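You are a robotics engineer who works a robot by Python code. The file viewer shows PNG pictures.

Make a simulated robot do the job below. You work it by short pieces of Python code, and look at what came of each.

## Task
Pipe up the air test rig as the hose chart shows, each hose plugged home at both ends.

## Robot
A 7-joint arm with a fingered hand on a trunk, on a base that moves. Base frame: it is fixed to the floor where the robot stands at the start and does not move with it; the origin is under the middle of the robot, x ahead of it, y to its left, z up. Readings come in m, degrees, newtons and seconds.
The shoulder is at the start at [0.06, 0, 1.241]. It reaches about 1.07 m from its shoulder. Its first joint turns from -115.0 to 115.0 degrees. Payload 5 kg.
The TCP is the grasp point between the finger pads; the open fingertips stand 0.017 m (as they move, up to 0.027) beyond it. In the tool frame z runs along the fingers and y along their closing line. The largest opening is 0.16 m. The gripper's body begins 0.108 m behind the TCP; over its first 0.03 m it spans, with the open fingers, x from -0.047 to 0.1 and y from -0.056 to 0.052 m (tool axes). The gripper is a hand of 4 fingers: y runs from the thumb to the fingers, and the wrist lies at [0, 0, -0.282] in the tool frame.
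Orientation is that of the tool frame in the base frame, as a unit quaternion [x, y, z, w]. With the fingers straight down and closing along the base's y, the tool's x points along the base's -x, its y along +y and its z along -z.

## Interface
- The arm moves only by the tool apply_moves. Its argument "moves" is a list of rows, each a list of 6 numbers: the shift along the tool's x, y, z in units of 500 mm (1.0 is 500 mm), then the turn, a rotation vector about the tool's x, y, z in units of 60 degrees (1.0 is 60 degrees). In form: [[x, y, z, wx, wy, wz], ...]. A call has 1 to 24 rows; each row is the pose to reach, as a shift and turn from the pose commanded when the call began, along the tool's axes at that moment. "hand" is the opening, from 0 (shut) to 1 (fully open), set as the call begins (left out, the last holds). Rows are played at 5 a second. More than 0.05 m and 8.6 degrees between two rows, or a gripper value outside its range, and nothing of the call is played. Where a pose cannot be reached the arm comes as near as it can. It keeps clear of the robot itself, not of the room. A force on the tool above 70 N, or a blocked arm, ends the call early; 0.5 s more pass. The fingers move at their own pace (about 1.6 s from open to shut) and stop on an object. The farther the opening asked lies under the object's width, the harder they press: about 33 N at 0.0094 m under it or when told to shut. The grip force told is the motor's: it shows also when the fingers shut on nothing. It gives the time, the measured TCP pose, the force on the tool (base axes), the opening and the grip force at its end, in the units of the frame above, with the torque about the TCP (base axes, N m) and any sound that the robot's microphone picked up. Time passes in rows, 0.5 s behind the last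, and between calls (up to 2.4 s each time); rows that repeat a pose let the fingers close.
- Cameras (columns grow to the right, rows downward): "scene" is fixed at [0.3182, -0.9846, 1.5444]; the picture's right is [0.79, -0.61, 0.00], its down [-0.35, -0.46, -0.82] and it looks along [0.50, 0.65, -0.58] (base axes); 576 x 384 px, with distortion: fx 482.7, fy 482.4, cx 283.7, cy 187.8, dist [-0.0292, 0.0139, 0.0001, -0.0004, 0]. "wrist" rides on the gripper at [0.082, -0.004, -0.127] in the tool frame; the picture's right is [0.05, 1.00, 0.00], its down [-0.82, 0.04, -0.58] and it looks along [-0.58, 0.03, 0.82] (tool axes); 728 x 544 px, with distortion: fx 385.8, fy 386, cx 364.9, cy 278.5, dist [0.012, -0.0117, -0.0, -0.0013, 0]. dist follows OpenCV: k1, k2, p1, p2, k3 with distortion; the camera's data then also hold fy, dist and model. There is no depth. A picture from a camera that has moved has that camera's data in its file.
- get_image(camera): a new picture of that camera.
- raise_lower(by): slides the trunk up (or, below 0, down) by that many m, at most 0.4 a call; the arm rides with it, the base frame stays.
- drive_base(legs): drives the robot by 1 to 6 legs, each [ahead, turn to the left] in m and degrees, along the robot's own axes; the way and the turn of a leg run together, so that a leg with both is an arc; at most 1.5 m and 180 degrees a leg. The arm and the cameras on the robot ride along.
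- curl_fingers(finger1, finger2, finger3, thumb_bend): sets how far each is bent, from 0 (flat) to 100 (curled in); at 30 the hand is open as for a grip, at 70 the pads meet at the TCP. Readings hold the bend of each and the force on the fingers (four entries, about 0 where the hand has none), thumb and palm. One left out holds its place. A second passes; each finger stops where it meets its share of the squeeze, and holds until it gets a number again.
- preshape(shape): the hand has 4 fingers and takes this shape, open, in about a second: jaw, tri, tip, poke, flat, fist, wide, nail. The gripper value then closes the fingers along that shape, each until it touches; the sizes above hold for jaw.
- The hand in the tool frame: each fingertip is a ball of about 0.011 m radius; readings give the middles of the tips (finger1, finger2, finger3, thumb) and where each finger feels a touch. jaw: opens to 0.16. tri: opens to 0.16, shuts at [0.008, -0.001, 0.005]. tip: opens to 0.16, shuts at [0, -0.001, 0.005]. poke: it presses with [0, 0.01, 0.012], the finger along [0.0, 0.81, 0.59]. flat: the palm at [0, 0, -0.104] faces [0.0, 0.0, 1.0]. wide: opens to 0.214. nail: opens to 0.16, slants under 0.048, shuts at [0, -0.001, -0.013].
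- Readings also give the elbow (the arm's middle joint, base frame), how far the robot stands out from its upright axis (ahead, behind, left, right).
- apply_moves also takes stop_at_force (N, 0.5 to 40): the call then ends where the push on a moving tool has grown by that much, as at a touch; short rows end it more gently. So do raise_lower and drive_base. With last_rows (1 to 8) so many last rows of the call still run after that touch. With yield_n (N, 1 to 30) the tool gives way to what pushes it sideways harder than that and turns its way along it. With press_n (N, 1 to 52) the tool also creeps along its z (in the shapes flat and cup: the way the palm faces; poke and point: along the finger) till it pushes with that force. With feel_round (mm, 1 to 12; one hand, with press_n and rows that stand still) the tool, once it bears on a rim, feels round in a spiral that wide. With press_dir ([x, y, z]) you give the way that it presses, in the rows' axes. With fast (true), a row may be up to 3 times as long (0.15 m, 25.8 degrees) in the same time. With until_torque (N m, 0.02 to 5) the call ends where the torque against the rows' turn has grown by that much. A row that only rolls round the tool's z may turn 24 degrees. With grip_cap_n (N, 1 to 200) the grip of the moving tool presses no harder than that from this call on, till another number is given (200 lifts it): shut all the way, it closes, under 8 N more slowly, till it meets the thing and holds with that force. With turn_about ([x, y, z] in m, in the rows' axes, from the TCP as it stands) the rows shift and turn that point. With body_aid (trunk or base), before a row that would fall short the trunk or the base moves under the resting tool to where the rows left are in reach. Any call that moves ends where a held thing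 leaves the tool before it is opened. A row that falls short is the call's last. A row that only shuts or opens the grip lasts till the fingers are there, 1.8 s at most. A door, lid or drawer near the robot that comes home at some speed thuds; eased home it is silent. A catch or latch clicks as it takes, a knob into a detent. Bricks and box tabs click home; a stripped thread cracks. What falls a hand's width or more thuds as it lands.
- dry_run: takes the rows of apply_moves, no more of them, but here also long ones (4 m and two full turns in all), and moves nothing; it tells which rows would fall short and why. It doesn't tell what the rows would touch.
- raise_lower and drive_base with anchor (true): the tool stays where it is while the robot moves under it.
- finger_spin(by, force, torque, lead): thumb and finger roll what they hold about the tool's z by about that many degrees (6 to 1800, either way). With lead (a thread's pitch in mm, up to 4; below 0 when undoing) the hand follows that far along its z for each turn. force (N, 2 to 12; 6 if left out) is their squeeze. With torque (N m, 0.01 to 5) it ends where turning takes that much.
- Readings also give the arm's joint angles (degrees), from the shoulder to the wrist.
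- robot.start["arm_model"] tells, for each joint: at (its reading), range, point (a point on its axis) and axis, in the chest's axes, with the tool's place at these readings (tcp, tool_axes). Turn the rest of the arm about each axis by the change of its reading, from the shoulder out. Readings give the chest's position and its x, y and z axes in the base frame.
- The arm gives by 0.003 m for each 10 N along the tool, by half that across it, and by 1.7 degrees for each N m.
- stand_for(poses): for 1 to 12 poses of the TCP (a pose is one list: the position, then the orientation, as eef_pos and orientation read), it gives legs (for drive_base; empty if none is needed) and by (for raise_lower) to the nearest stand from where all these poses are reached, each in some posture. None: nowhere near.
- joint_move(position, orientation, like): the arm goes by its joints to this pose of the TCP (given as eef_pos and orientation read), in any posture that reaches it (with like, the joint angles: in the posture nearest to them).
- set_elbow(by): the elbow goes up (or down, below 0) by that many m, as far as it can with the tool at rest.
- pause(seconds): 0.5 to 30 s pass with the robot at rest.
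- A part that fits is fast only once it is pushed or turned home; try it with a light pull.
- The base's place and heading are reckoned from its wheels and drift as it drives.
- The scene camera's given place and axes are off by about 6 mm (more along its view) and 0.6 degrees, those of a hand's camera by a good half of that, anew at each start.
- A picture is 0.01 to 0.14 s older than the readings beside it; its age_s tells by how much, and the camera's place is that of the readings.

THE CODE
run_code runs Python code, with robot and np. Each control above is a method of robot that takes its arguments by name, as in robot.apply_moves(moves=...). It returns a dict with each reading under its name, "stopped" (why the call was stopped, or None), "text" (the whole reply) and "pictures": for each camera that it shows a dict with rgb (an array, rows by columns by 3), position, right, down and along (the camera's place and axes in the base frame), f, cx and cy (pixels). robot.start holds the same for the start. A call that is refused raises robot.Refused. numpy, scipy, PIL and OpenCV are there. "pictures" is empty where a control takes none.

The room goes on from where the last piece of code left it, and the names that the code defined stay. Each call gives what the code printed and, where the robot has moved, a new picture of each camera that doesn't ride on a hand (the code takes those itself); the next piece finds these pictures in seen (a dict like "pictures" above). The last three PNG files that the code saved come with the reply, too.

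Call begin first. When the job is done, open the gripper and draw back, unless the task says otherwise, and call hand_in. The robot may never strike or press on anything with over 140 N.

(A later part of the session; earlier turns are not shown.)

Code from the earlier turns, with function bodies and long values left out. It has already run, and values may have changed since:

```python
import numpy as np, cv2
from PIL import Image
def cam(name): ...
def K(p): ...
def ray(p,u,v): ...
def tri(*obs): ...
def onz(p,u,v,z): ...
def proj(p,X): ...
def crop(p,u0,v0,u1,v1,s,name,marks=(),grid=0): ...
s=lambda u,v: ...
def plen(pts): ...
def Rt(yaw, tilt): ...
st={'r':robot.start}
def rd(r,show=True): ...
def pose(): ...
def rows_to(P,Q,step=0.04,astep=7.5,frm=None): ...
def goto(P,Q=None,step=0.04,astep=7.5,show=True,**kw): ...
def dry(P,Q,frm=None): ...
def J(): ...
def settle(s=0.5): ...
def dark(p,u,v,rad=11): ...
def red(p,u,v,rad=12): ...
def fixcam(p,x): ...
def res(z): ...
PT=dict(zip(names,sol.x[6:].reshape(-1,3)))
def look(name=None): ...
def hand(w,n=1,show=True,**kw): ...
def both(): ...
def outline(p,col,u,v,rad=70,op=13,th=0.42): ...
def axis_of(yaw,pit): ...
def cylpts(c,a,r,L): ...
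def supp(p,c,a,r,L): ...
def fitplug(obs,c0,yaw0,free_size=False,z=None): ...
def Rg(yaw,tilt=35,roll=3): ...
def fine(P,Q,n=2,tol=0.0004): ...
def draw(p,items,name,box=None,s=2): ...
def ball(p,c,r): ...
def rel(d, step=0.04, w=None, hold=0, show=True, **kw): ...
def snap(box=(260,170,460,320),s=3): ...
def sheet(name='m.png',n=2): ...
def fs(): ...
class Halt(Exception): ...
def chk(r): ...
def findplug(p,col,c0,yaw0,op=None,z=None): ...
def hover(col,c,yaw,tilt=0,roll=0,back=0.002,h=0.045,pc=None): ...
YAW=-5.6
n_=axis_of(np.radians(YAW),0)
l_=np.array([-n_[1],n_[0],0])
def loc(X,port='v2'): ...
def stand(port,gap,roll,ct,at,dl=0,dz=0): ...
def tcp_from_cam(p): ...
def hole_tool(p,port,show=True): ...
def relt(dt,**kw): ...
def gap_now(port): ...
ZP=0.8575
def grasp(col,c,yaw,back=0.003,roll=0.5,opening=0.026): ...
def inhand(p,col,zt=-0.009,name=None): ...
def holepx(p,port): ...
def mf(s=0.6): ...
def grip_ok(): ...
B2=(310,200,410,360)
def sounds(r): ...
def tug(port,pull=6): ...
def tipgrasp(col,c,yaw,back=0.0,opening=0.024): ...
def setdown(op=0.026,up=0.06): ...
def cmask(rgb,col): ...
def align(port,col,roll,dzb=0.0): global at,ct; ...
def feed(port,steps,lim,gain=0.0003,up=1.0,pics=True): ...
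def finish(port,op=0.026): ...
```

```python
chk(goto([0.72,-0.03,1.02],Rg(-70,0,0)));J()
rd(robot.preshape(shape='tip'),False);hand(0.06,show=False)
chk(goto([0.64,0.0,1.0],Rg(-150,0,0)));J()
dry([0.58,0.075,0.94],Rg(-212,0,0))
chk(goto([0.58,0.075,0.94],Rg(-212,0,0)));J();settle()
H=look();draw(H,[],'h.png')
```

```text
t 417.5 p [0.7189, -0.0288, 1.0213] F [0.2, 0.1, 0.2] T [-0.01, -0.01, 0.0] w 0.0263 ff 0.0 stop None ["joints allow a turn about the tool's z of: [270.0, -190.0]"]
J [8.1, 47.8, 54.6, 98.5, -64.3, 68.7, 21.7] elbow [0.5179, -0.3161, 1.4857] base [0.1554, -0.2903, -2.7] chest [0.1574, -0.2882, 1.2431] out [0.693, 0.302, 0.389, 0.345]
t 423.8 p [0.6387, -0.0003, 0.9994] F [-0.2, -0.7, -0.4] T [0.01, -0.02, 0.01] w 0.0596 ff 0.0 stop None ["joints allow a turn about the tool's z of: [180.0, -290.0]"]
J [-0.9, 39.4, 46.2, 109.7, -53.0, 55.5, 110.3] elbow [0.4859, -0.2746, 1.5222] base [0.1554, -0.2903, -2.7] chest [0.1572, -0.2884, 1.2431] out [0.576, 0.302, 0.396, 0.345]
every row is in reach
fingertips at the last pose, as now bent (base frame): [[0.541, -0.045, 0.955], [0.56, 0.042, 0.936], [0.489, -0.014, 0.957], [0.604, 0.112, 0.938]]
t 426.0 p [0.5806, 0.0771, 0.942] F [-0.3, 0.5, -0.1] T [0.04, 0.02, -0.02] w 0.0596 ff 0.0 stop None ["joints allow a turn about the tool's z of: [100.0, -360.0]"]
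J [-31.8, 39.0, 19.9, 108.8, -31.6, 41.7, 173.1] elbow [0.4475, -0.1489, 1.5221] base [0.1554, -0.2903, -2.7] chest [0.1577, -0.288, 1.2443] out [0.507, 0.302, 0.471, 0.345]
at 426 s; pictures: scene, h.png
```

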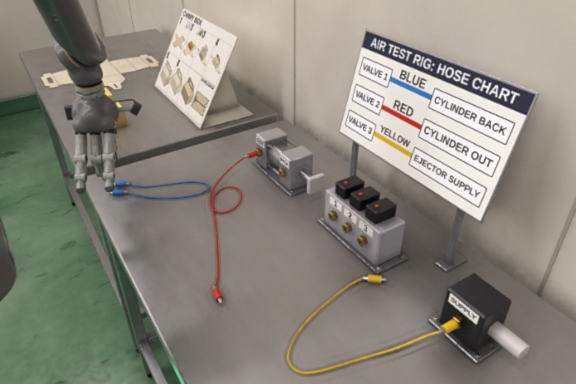

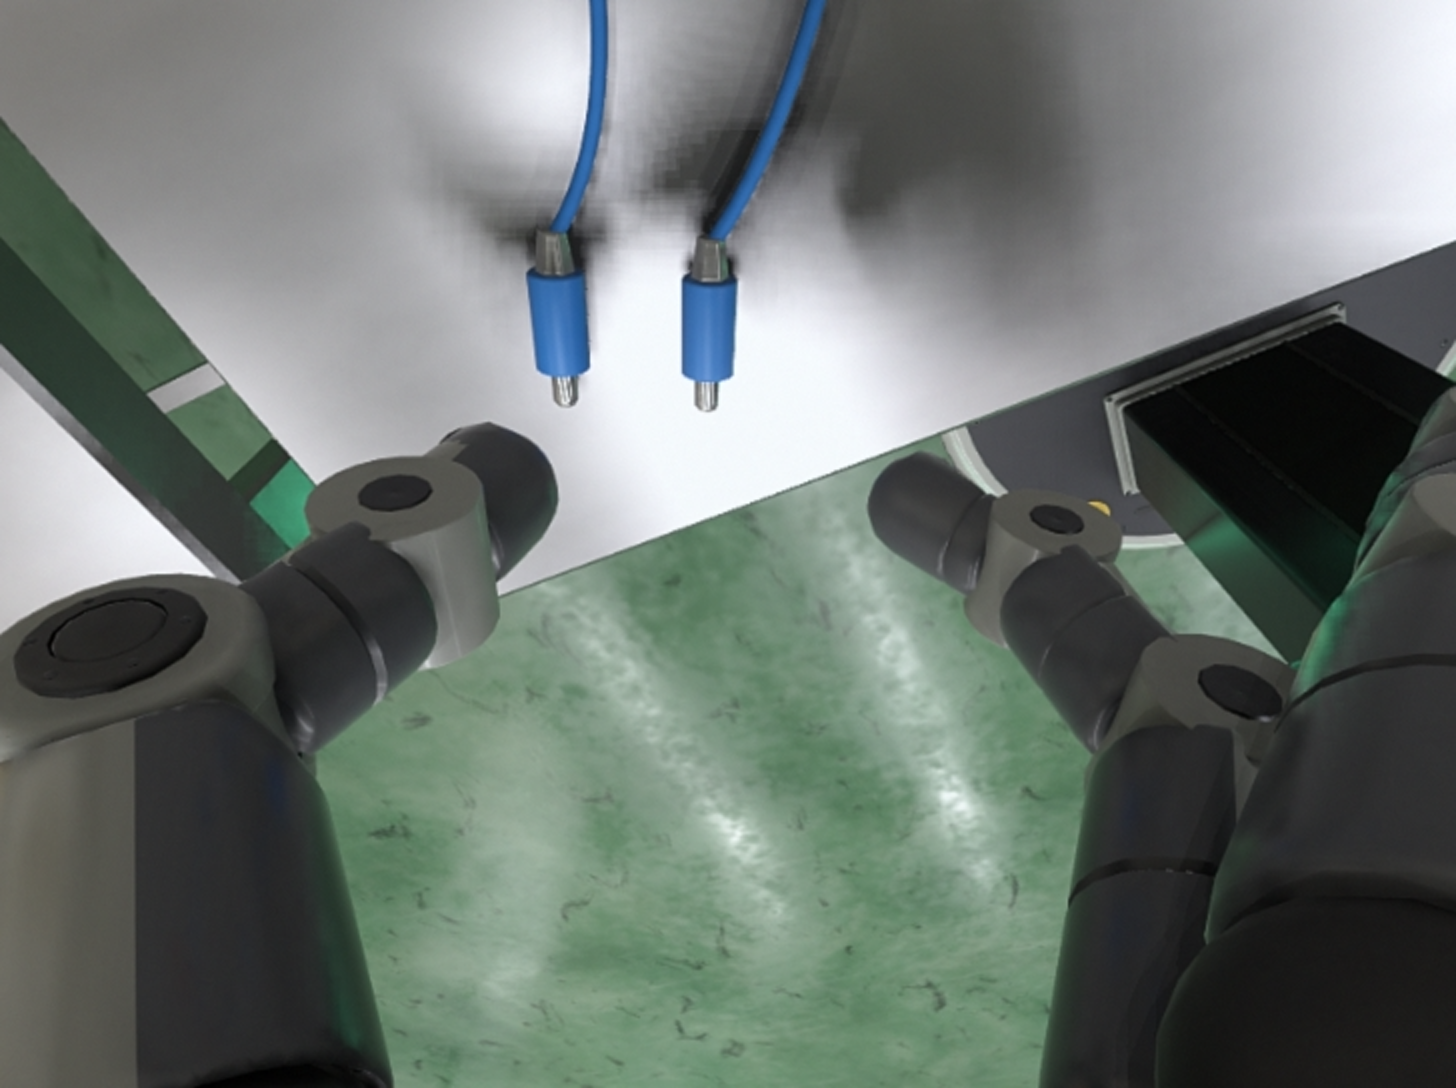

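```python
b2=findplug(H,'b',onz(H,354,164,ZP),148);b1=findplug(H,'b',onz(H,279,161,ZP),148);print(b2,b1)
print('edges',onz(H,250,297,0.85),onz(H,700,131,0.85),onz(H,0,60,0.85),onz(H,150,240,0.85))
tipgrasp('b',b2[0],b2[1],back=0.0);J()
z=pose()[0][2]
chk(goto([0.595,-0.06,z],Rg(-175,0,0),step=0.008,astep=3));fs()
setdown();sheet(n=3)
chk(goto([0.585,-0.05,0.94],Rg(-175,0,0)));settle();H=look('h.png')
```

```text
(array([0.5863, 0.0786, 0.8575]), np.float64(148.74051065149894), np.float64(1.1505226024276063)) (array([0.6075, 0.1134, 0.8575]), np.float64(147.995499122881), np.float64(1.1284256678787996))
edges [0.5371 0.192  0.85  ] [ 0.5076 -0.0964  0.85  ] [0.7131 0.2048 0.85  ] [0.6049 0.2179 0.85  ]
plug [0.5851 0.0784 0.8575] 148.7 rms 1.4
corr [ 0.0014 -0.0014  0.    ] yaw -0.0 rms 1.52
t 435.8 p [0.5839, 0.0751, 0.8692] F [-0.6, -0.1, 2.9] T [0.08, -0.07, 0.04] w 0.0229 ff 0.0 stop None ['mean force: [-0.23, -0.59, 2.66]', 'touch: [-, -, -, [0.0038, -0.0274, 0.0191]]', "joints allow a turn about the tool's z of: [80.0, -360.0]"]
   w 0.008 ff 10.1 [0.0, 8.2, 0.1, 0.1, 11.0, 0.1] bend [18.0, 68.0, 18.0, 68.0] tips [[0.0304, 0.1044, -0.0007], [-0.0003, 0.0134, 0.0055], [-0.0297, 0.1052, -0.0011], [0.0003, -0.0163, 0.0038]] touch [None, [0.0001, 0.0067, 0.0087], None, [0.001, -0.0103, 0.0112]]
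   w 0.008 ff 10.5 [0.0, 8.1, 0.0, 0.0, 8.0, 0.0] bend [26.0, 68.0, 27.0, 68.0] tips [[0.0299, 0.0963, 0.004], [-0.0003, 0.0134, 0.0055], [-0.0295, 0.0945, 0.0035], [0.0003, -0.0163, 0.0038]] touch [None, [-0.0004, 0.0071, 0.008], None, [0.0003, -0.0068, 0.0081]]
J [-47.7, 45.8, -0.2, 106.8, -7.0, 31.8, 157.0] elbow [0.4326, -0.0756, 1.4865] base [0.1554, -0.2903, -2.7] chest [0.1572, -0.2891, 1.2448] out [0.512, 0.302, 0.456, 0.345]
t 443.0 p [0.5932, -0.0607, 0.8691] F [-0.5, 0.2, -0.1] T [-0.01, -0.01, 0.0] w 0.008 ff 10.3 stop None ['touch: [-, [0.0002, 0.0069, 0.0077], -, [-0.0004, -0.0077, 0.0082]]', "joints allow a turn about the tool's z of: [130.0, -330.0]"]
   w 0.008 ff 10.3 [0.0, 8.2, 0.0, 0.0, 8.1, 0.0] bend [26.0, 68.0, 27.0, 68.0] tips [[0.0299, 0.0963, 0.004], [-0.0003, 0.0134, 0.0055], [-0.0295, 0.0945, 0.0035], [0.0003, -0.0163, 0.0038]] touch [None, [0.0002, 0.0069, 0.0077], None, [-0.0004, -0.0077, 0.0082]]
t 447.4 p [0.5841, -0.0503, 0.9405] F [1.2, 0.5, 0.4] T [-0.04, 0.05, -0.02] w 0.0257 ff 0.0 stop None ["joints allow a turn about the tool's z of: [150.0, -320.0]"]
at 448 s; pictures: scene, h.png
```

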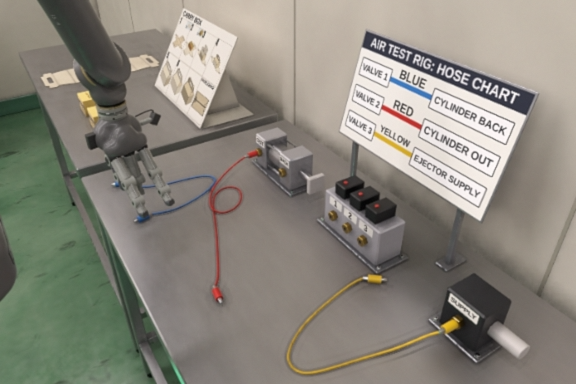

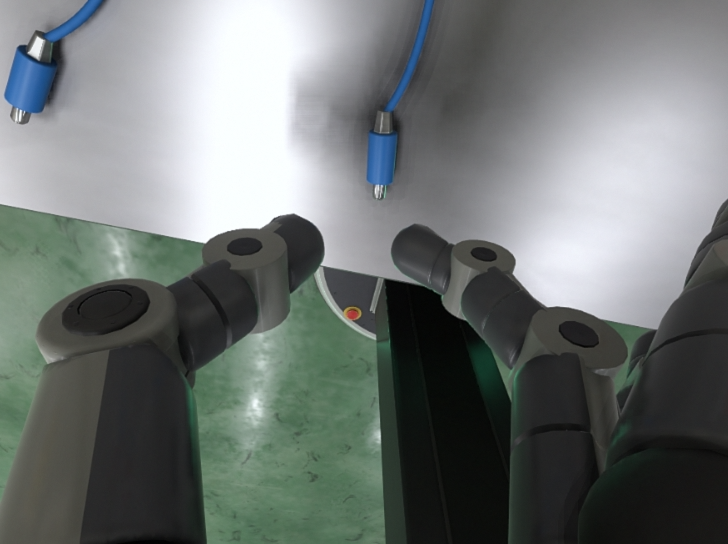

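```python
c,yaw,e=findplug(H,'b',onz(H,382,158,ZP),185);print(c,yaw,e)
rd(robot.preshape(shape='nail'),False)
H=grasp('b',c,yaw,back=0.004);ct,at=inhand(H,'b',name='i.png');J()
```

```text
[ 0.5941 -0.0593  0.8575] 185.3432604140194 1.141626396914655
plug [ 0.5915 -0.0587  0.8575] 185.4 rms 2.18
corr [0.0015 0.0005 0.    ] yaw -0.2 rms 2.13
t 459.4 p [0.5993, -0.0617, 0.8482] F [-0.8, 0.1, 3.3] T [0.03, -0.01, 0.04] w 0.0264 ff 0.1 stop None ['mean force: [-0.45, -0.13, 3.3]', 'touch: [-, [-0.0017, 0.0178, -0.0011], -, [-0.0001, -0.0248, -0.0026]]', "joints allow a turn about the tool's z of: [130.0, -330.0]"]
   w 0.0101 ff 5.9 [3.3, 4.3, 4.8, 0.0, 4.2, 0.1] bend [10.0, 73.0, 9.0, 57.0] tips [[0.0298, 0.1151, -0.0055], [0.0002, 0.0142, -0.0123], [-0.0294, 0.1147, -0.0062], [-0.0004, -0.0189, -0.0154]] touch [[0.0299, 0.1142, 0.0022], [-0.0001, 0.0059, -0.0096], [-0.0298, 0.1141, 0.0024], [0.0002, -0.0087, -0.0105]]
   w 0.1313 ff 26.0 [0.0, 26.3, 0.1, 0.1, 26.8, 0.1] bend [1.0, 74.0, 0.0, 87.0] tips [[0.0301, 0.1259, -0.0164], [0.0001, 0.012, -0.0112], [-0.03, 0.1256, -0.0151], [-0.0002, -0.0175, -0.0152]] touch [None, [-0.0003, 0.0062, -0.0111], None, [0.0007, -0.0089, -0.0116]]
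in hand [-0.0046 -0.0033 -0.009 ] yaw -0.7 vmin,vmax,w 240.1 316.1 40.5
J [-30.1, 41.8, 4.5, 120.5, -16.6, 21.2, 120.5] elbow [0.4716, -0.1573, 1.5078] base [0.1554, -0.2903, -2.7] chest [0.1578, -0.2888, 1.2439] out [0.535, 0.302, 0.345, 0.345]
at 466 s; pictures: scene, m.png, i.png
```

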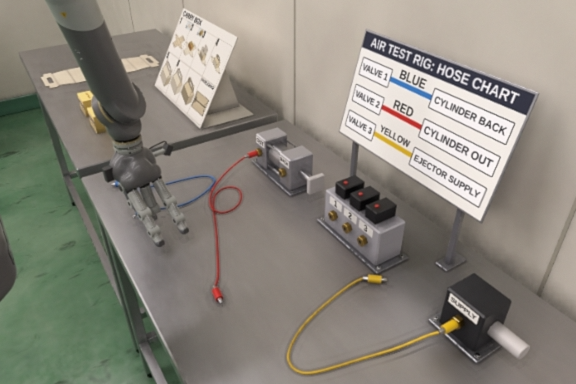

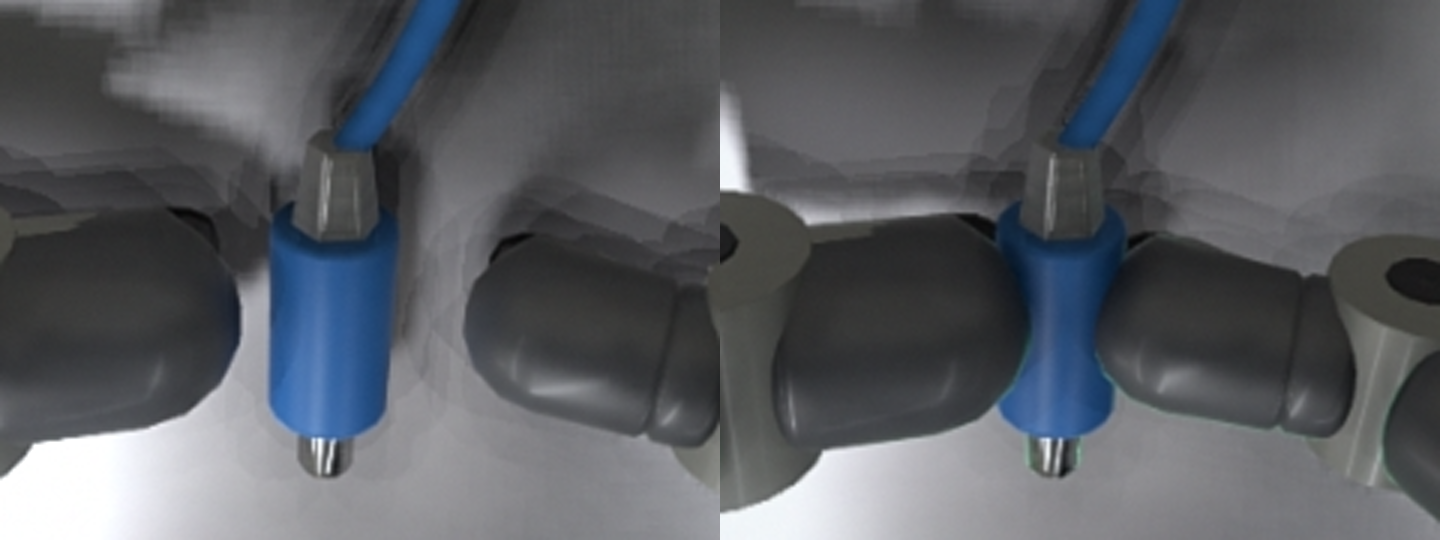

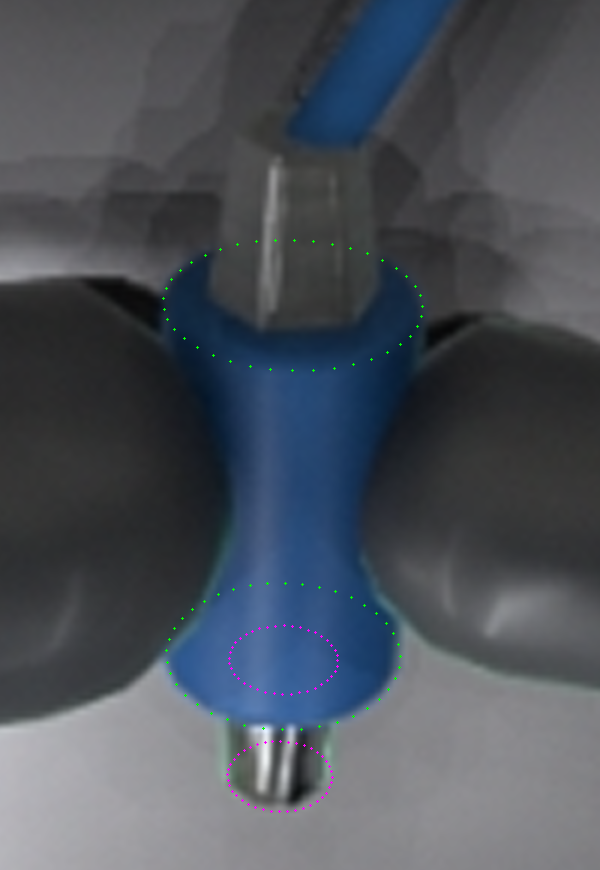

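```python
def cmask(rgb,col):
    c=rgb.astype(float);r,g,b=c[...,0],c[...,1],c[...,2]
    if col=='y':return (np.minimum(r,g*1.2)-b)/(r+g+b+30)*3
    if col=='r':return (r-np.maximum(g,b))/100*1.9
    if col=='b':return (b-r)/100*1.7
chk(rel([0,0,0.05],step=0.02,show=False))
chk(goto([0.62,-0.17,0.99],Rg(-125,0,0),step=0.015,astep=5))
chk(goto([0.71,-0.22,1.0],Rg(-65,0,0),step=0.015,astep=5));settle();Image.fromarray(cam('scene')['rgb']).save('s.png')
chk(goto([0.79,-0.18,0.98],Rg(YAW,0,15),step=0.015,astep=5))
P,Q=stand('back',0.05,28,ct,at);chk(goto(P,Q,step=0.015,astep=5));settle();fs();J()
H=look();draw(H,[(np.array([PT['back']]),(0,255,0))],'h.png',s=1);ct,at=inhand(H,'b',name='i.png')
```

```text
t 469.8 p [0.6214, -0.1713, 0.9878] F [-0.1, -0.7, -0.3] T [0.01, -0.01, 0.0] w 0.1313 ff 26.2 stop None ['touch: [-, [0.0003, 0.0064, -0.0109], -, [0.0001, -0.0091, -0.0118]]', "joints allow a turn about the tool's z of: [230.0, -260.0]"]
t 472.9 p [0.7087, -0.2195, 0.999] F [0.5, -0.2, 0.3] T [0.0, 0.07, 0.02] w 0.1313 ff 26.0 stop None ['touch: [-, [-0.0009, 0.0053, -0.011], -, [0.0004, -0.0097, -0.0119]]', "joints allow a turn about the tool's z of: [290.0, -180.0]"]
t 476.5 p [0.7911, -0.1807, 0.9794] F [1.0, 0.7, -1.8] T [-0.02, 0.02, -0.02] w 0.1313 ff 26.5 stop None ['touch: [-, [-0.0001, 0.0052, -0.0108], -, [0.0006, -0.0082, -0.0114]]', "joints allow a turn about the tool's z of: [360.0, -110.0]"]
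t 478.6 p [0.8489, -0.1397, 0.8965] F [-0.4, 0.4, -0.1] T [0.0, 0.01, 0.0] w 0.1313 ff 26.2 stop None ['touch: [-, [0.0002, 0.005, -0.0109], -, [0.0003, -0.009, -0.0116]]', "joints allow a turn about the tool's z of: [320.0, -100.0]"]
   w 0.1313 ff 26.2 [0.1, 26.1, 0.0, 0.0, 26.7, 0.1] bend [1.0, 74.0, 0.0, 87.0] tips [[0.0301, 0.1259, -0.0164], [0.0007, 0.0127, -0.0134], [-0.03, 0.1256, -0.0151], [-0.0002, -0.0175, -0.0152]] touch [None, [0.0001, 0.0053, -0.011], None, [-0.0009, -0.0094, -0.0121]]
J [28.5, 71.1, 52.4, 85.4, -45.1, 46.9, -77.4] elbow [0.5514, -0.4594, 1.3457] base [0.1554, -0.2903, -2.7] chest [0.1577, -0.2873, 1.242] out [0.739, 0.302, 0.345, 0.345]
in hand [-0.004  -0.0033 -0.009 ] yaw -0.5 vmin,vmax,w 236.9 314.9 44.2
at 479 s; pictures: scene, s.png, h.png, i.png
```

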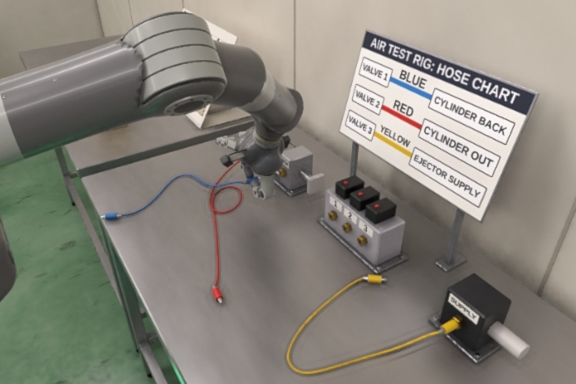

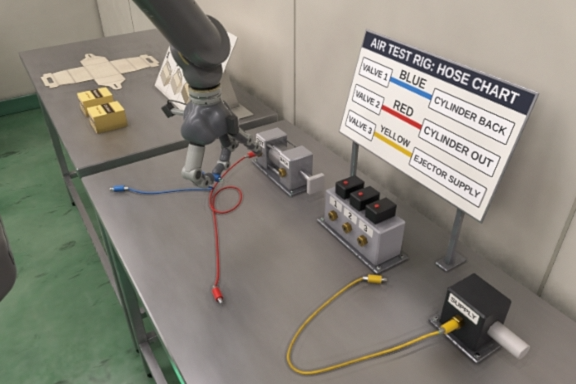

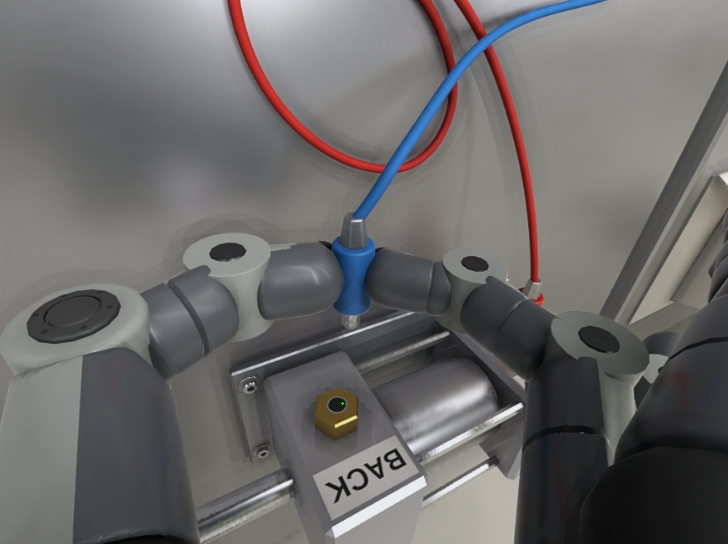

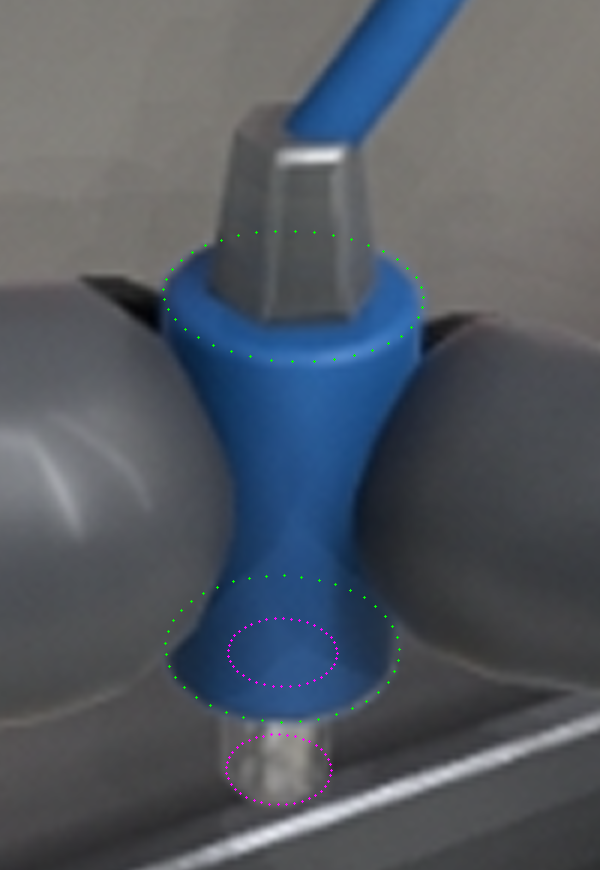

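```python
PT['back']=PT['back']+[0,-0.002,0.0005]
d=align('back','b',28);sheet(n=3);fs()
```

```text
in hand [-0.0041 -0.0034 -0.009 ] yaw -0.5 vmin,vmax,w 236.4 315.1 44.5
hole px [351.9 349.9] pred [353.4 353.6] tool pred [-0.0463 -0.0017 -0.0075] on ray [-0.0453 -0.0022 -0.0065]
  off [-0.0177  0.001   0.0025]
in hand [-0.0041 -0.0033 -0.009 ] yaw -0.4 vmin,vmax,w 236.4 315.1 44.8
hole px [348.5 337.6] pred [345.8 343.3] tool pred [-0.0373 -0.0041 -0.01  ] on ray [-0.036  -0.0039 -0.0087]
  off [-0.0084 -0.0007  0.0003]
in hand [-0.0041 -0.0033 -0.009 ] yaw -0.4 vmin,vmax,w 236.6 315.1 44.2
hole px [350.9 331.2] pred [352.2 335.3] tool pred [-0.0324 -0.0024 -0.0105] on ray [-0.0315 -0.003  -0.0097]
  off [-0.0039  0.0002 -0.0007]
   w 0.1313 ff 26.1 [0.1, 26.1, 0.1, 0.0, 26.7, 0.0] bend [1.0, 74.0, 0.0, 87.0] tips [[0.0301, 0.1259, -0.0164], [0.0007, 0.0127, -0.0134], [-0.03, 0.1256, -0.0151], [-0.0002, -0.0175, -0.0152]] touch [None, [0.0006, 0.0051, -0.0113], None, [-0.0001, -0.01, -0.0117]]
at 484 s; pictures: scene, m.png
```

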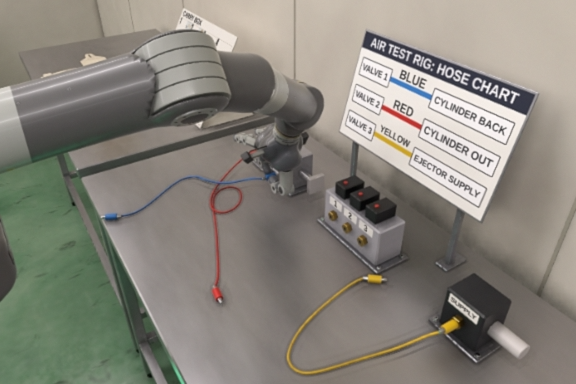

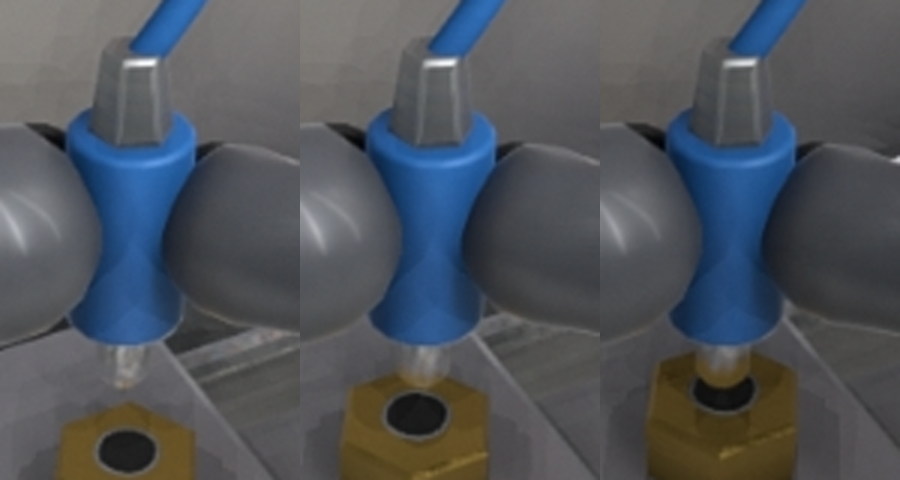

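```python
relt([-0.002,0.0002,0.0006],show=False,hold=1)
try:snd=feed('back',[0.0015,0.0015]+[0.001]*20,21.0)
finally:sheet(n=6)
```

```text
gap -0.0008 F [ 0.3 -0.1 -0.4] ff [0.0, 26.0, 0.0] [26.6, 0.1] [] 
gap -0.0014 F [-0.3  0.3  0. ] ff [0.0, 26.0, 0.1] [26.5, 0.1] [] 
gap -0.0025 F [-1.5  1.8 -0.9] ff [0.1, 26.1, 0.0] [25.1, 0.1] [] 
gap -0.0025 F [-1.4  0.3 -0.5] ff [0.0, 25.8, 0.0] [25.3, 0.0] [] 
gap -0.0016 F [-2.   0.7  0.1] ff [0.1, 26.1, 0.0] [25.1, 0.0] [] 
gap -0.0040 F [-4.1  0.3  0.4] ff [0.1, 26.0, 0.0] [25.5, 0.0] [] 
gap -0.0040 F [-3.8  0.2  0.3] ff [0.0, 25.9, 0.0] [25.5, 0.0] [] 
gap -0.0050 F [-4.9 -0.   0.6] ff [0.0, 26.1, 0.1] [26.1, 0.0] [] 
gap -0.0052 F [-5.7 -0.3  0.6] ff [0.1, 26.1, 0.0] [26.1, 0.0] [] 
gap -0.0053 F [-8.2  0.4  0.8] ff [0.0, 26.7, 0.0] [25.6, 0.0] [] 
gap -0.0071 F [-10.4  -0.2   0.4] ff [0.0, 26.9, 0.0] [26.1, 0.0] [] 
gap -0.0075 F [-11.9  -0.3   1.6] ff [0.1, 27.1, 0.0] [26.6, 0.0] [] 
gap -0.0070 F [-12.7  -0.7   1.3] ff [0.0, 27.3, 0.1] [26.5, 0.0] [] 
gap -0.0072 F [-13.9  -0.6   2.4] ff [0.1, 27.5, 0.0] [26.7, 0.1] [] 
gap -0.0098 F [-11.8  -0.2   1.1] ff [0.1, 27.8, 0.0] [26.7, 0.0] [] 
gap -0.0098 F [-11.8  -0.6   0.7] ff [0.0, 27.9, 0.0] [26.6, 0.0] [] 
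gap -0.0118 F [-12.2  -1.1   0.5] ff [0.1, 27.4, 0.1] [27.4, 0.0] ['heard: snap']
at 505 s; pictures: scene, m.png
```

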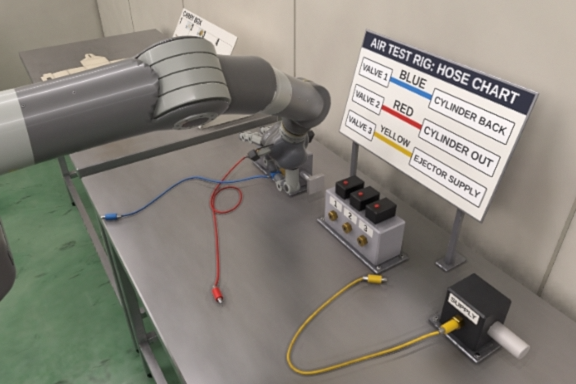

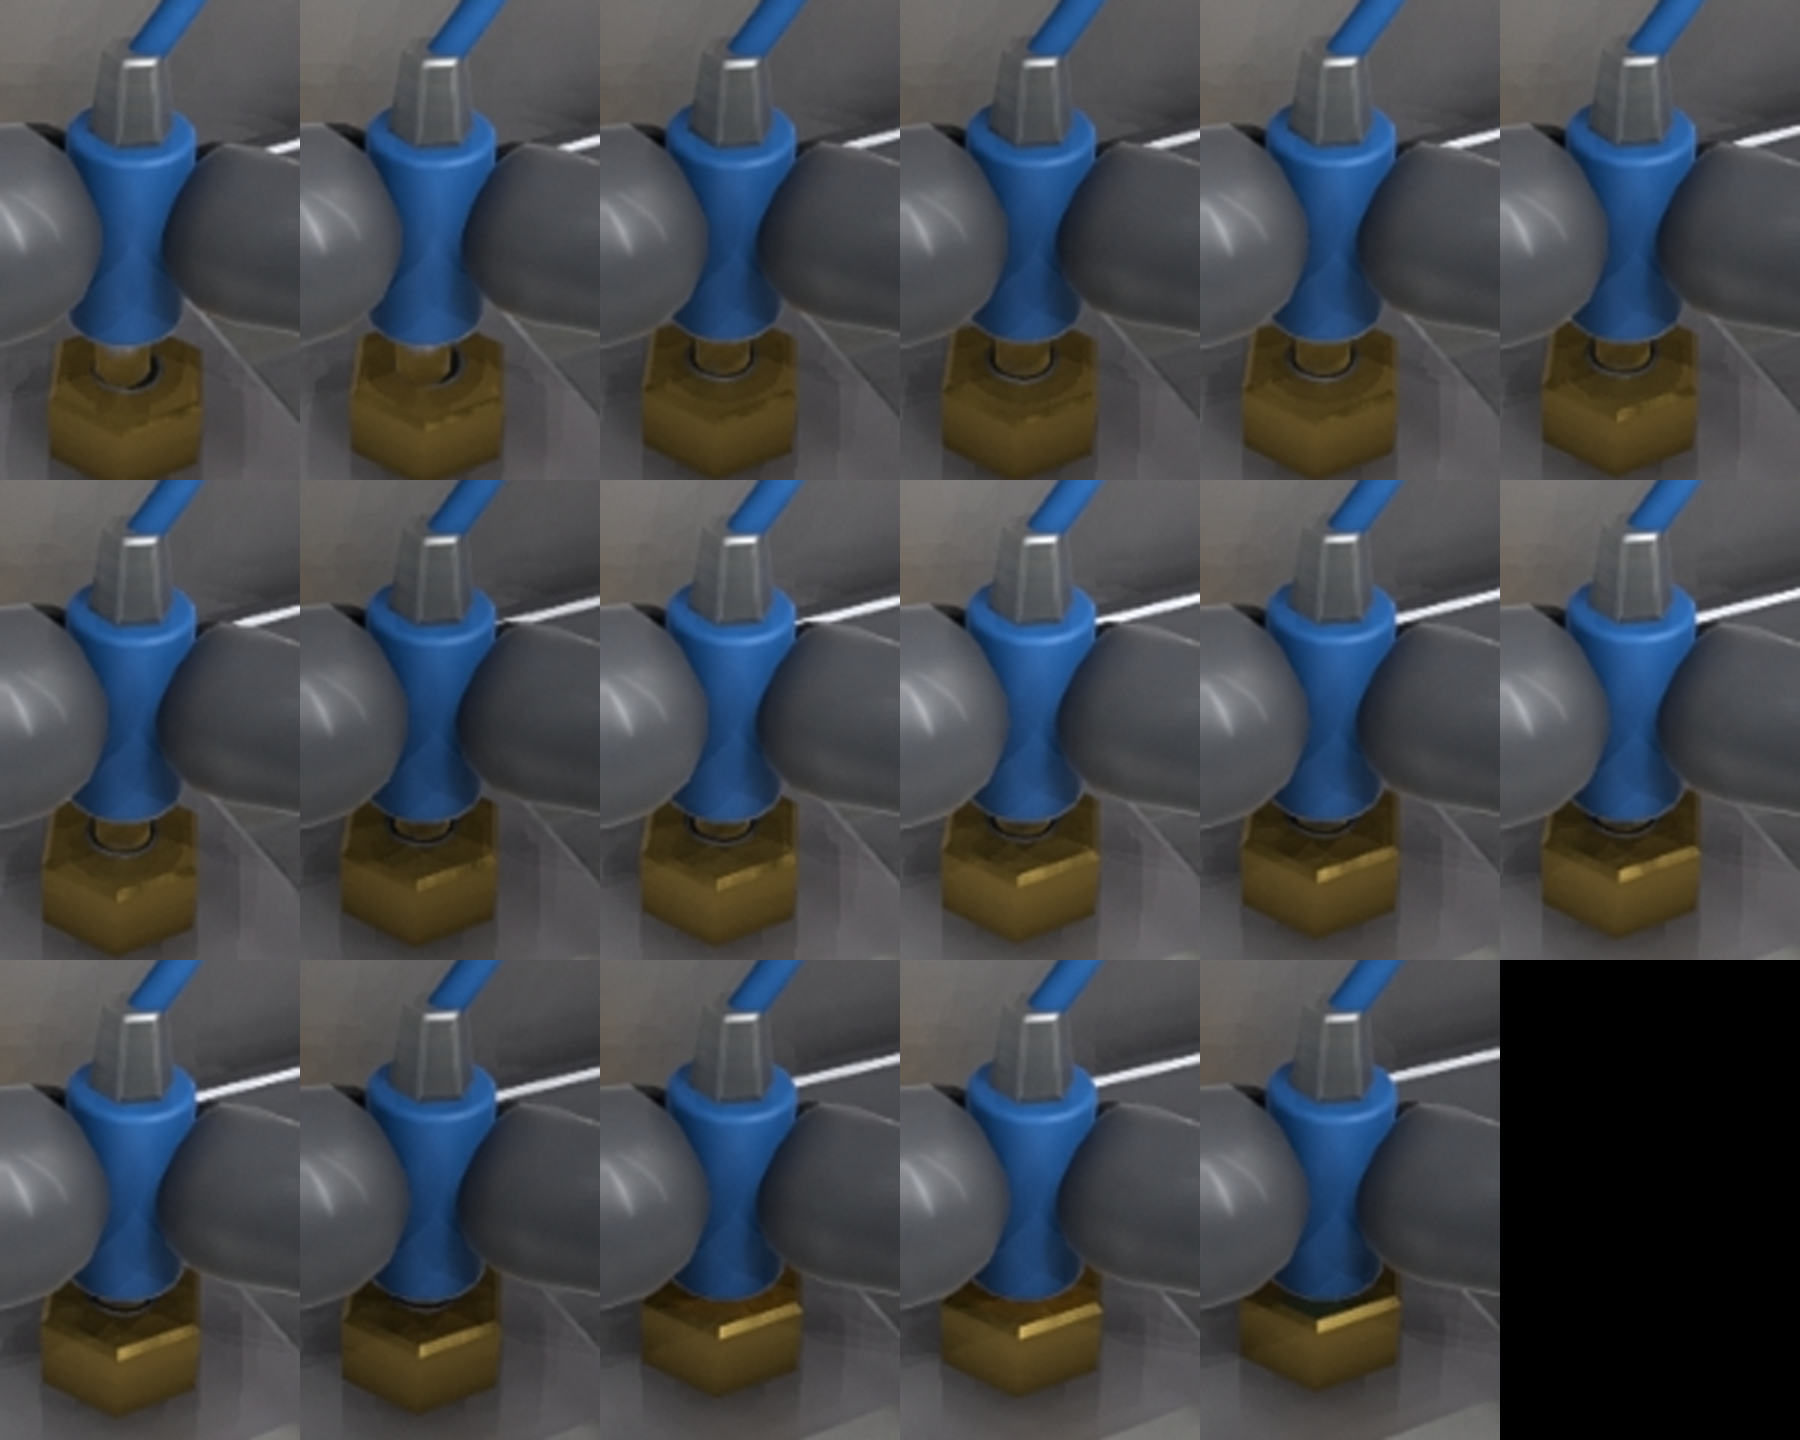

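```python
finish('back')
S=cam('scene');crop(S,70,130,330,320,4,'s.png',grid=20)
```

```text
gap -0.0118 F [-11.8  -1.3   0.1] ff [0.0, 27.3, 0.1] [27.4, 0.0] [] 
gap -0.0133 F [-12.3  -0.9   0. ] ff [0.1, 27.5, 0.0] [27.4, 0.0] [] 
gap -0.0135 F [-17.6  -2.    1.3] ff [0.0, 27.2, 0.0] [27.9, 0.0] [] 
pull: gap -0.0119 F [6.5 3.1 0.1]
rest: gap -0.0119 F [ 1.5  2.3 -1.1]
t 522.9 p [0.8742, -0.1628, 0.9647] F [0.2, 0.0, 0.8] T [0.0, -0.01, 0.02] w 0.0262 ff 0.0 stop None ["joints allow a turn about the tool's z of: [330.0, -100.0]"]
at 523 s; pictures: scene, m.png, h.png, s.png
```

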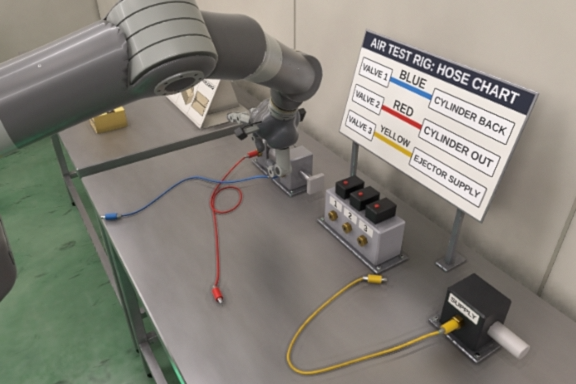

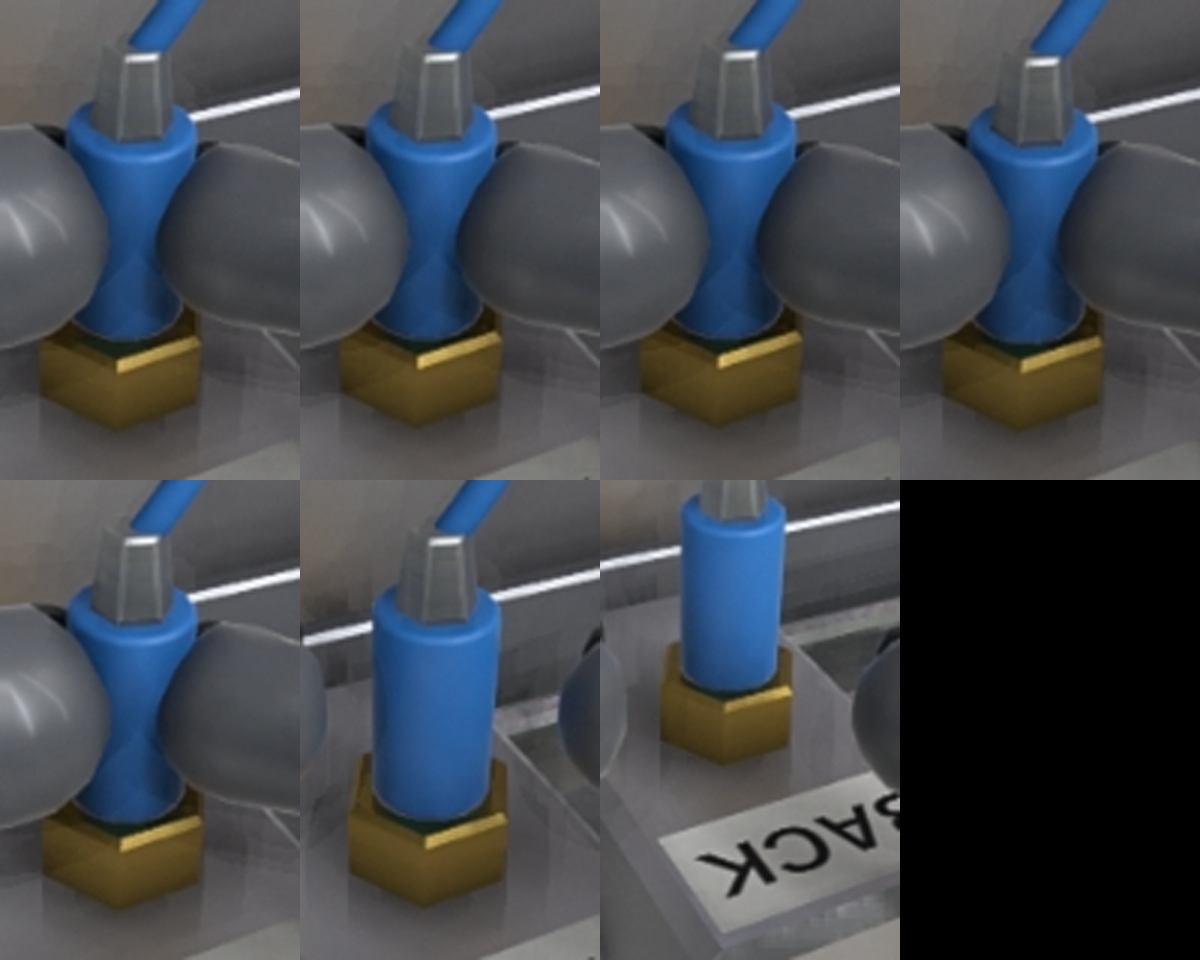

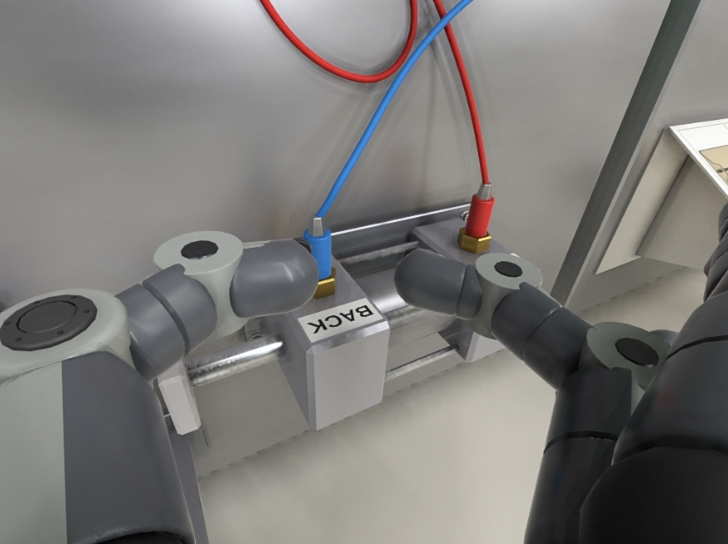

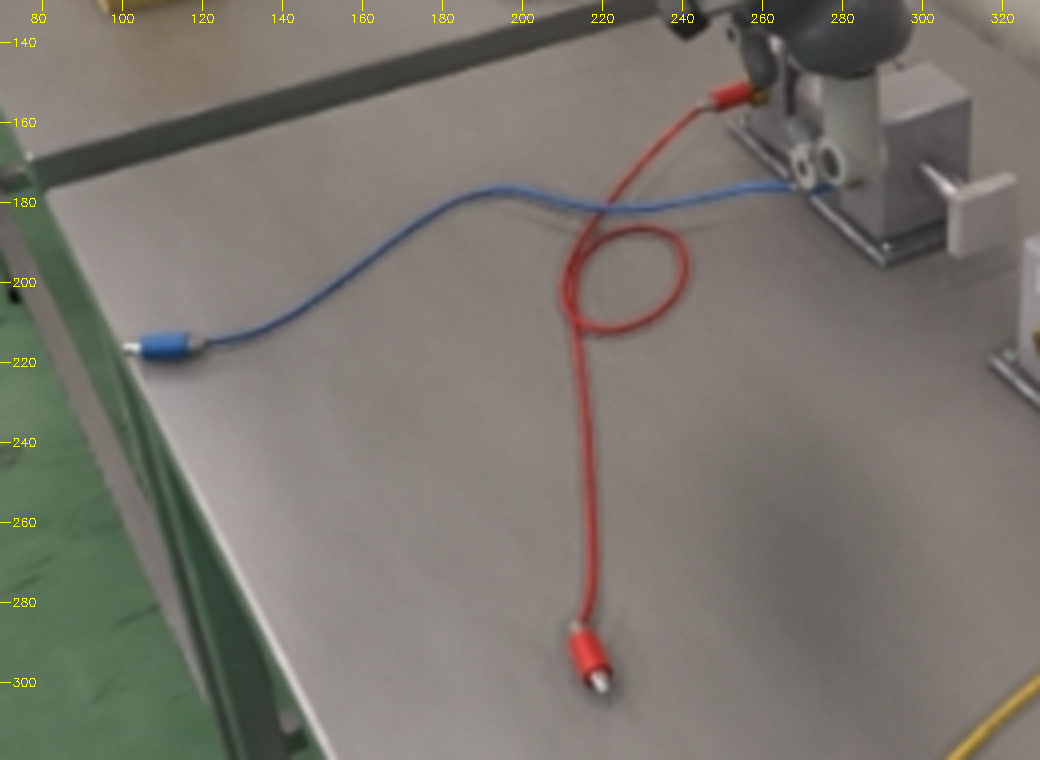

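```python
chk(goto([0.76,-0.13,1.03],Rg(-40,0,0)))
chk(goto([0.63,-0.05,1.0],Rg(-130,0,0)))
chk(goto([0.53,0.03,0.94],Rg(-208,0,0)));J();settle()
H=look();draw(H,[],'h.png')
c,yaw,e=findplug(H,'b',onz(S,110,216,ZP)+[0.012,0.035,0],150);print(c,yaw,e)
```

```text
t 525.0 p [0.76, -0.1302, 1.0292] F [0.3, -0.1, -0.2] T [0.0, 0.03, -0.03] w 0.0262 ff 0.0 stop None ["joints allow a turn about the tool's z of: [310.0, -150.0]"]
t 527.8 p [0.6304, -0.051, 1.0013] F [-0.3, 0.7, -0.4] T [0.0, -0.01, -0.01] w 0.0262 ff 0.0 stop None ["joints allow a turn about the tool's z of: [210.0, -270.0]"]
t 530.4 p [0.53, 0.0298, 0.9424] F [-0.2, 0.2, 0.7] T [-0.01, 0.01, -0.03] w 0.0262 ff 0.0 stop None ["joints allow a turn about the tool's z of: [90.0, -360.0]"]
J [-45.7, 31.1, 3.0, 121.7, -10.4, 31.7, 157.5] elbow [0.3861, -0.131, 1.556] base [0.1554, -0.2903, -2.7] chest [0.1569, -0.2893, 1.2443] out [0.46, 0.302, 0.425, 0.345]
[ 0.5354 -0.0106  0.8575] 150.02678626523982 0.4067164043088605
at 531 s; pictures: scene, h.png
```

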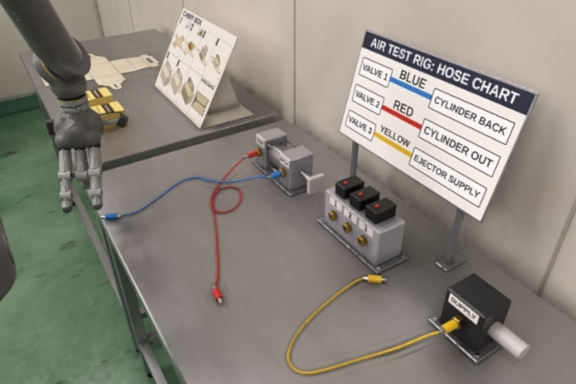

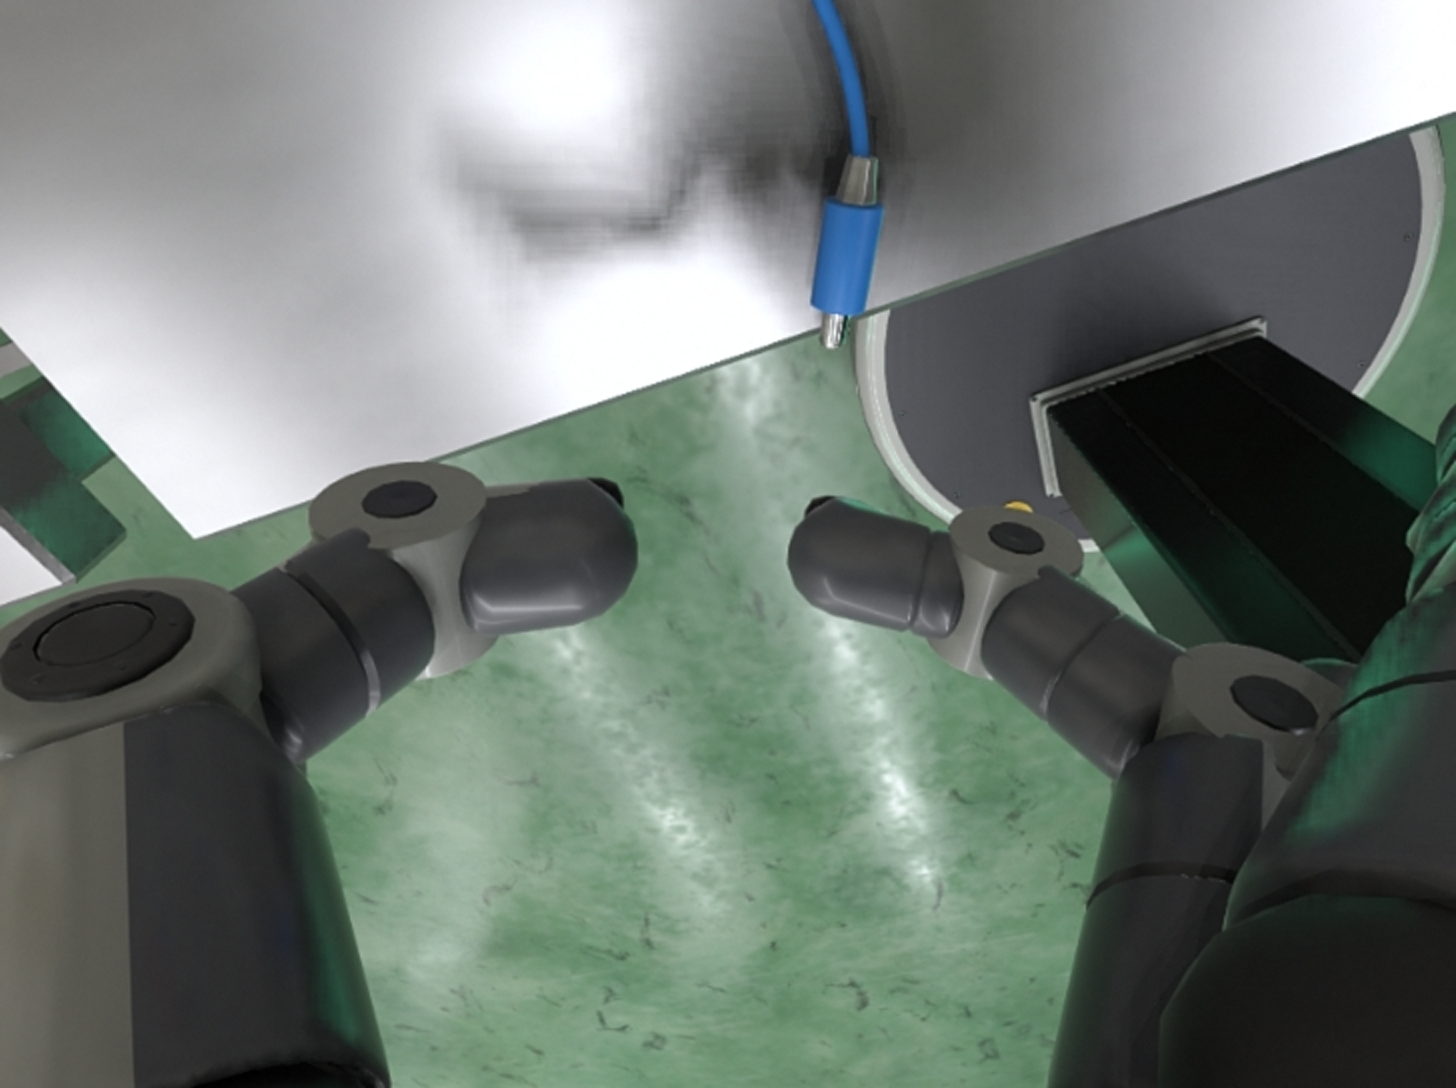

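```python
H=grasp('b',c,yaw,back=0.004,roll=0.3);ct,at=inhand(H,'b',name='i.png');J()
```

```text
plug [ 0.5352 -0.0084  0.8575] 150.4 rms 1.5
corr [0.001 0.    0.   ] yaw -0.3 rms 1.26
t 538.8 p [0.5394, -0.0106, 0.8483] F [-0.7, 0.5, 4.7] T [0.1, -0.05, 0.0] w 0.026 ff 0.0 stop None ['mean force: [-0.34, 0.43, 3.47]', 'touch: [-, [0.0027, 0.0198, -0.0022], -, [-0.0003, -0.0254, -0.0017]]', "joints allow a turn about the tool's z of: [90.0, -360.0]"]
   w 0.0121 ff 6.1 [3.0, 3.6, 0.0, 0.0, 6.1, 0.0] bend [7.0, 73.0, 14.0, 57.0] tips [[0.0301, 0.1189, -0.0102], [0.0008, 0.0138, -0.0133], [-0.0302, 0.1109, -0.0036], [-0.0007, -0.018, -0.0151]] touch [[0.0295, 0.1179, -0.0014], [-0.0002, 0.0063, -0.0122], None, [0.0002, -0.0131, -0.0082]]
   w 0.1309 ff 25.9 [0.0, 25.9, 0.0, 0.0, 27.0, 0.0] bend [1.0, 74.0, 0.0, 87.0] tips [[0.0304, 0.126, -0.0156], [-0.0002, 0.0127, -0.0122], [-0.0301, 0.126, -0.0151], [0.0003, -0.016, -0.0151]] touch [None, [-0.0003, 0.0058, -0.0101], None, [0.0, -0.0077, -0.0115]]
in hand [-0.0042 -0.0032 -0.009 ] yaw -0.2 vmin,vmax,w 236.1 315.4 42.0
J [-45.8, 40.4, -2.4, 123.3, 1.1, 19.2, 150.2] elbow [0.4255, -0.0998, 1.5138] base [0.1554, -0.2903, -2.7] chest [0.157, -0.2891, 1.2442] out [0.472, 0.302, 0.38, 0.345]
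at 545 s; pictures: scene, m.png, i.png
```

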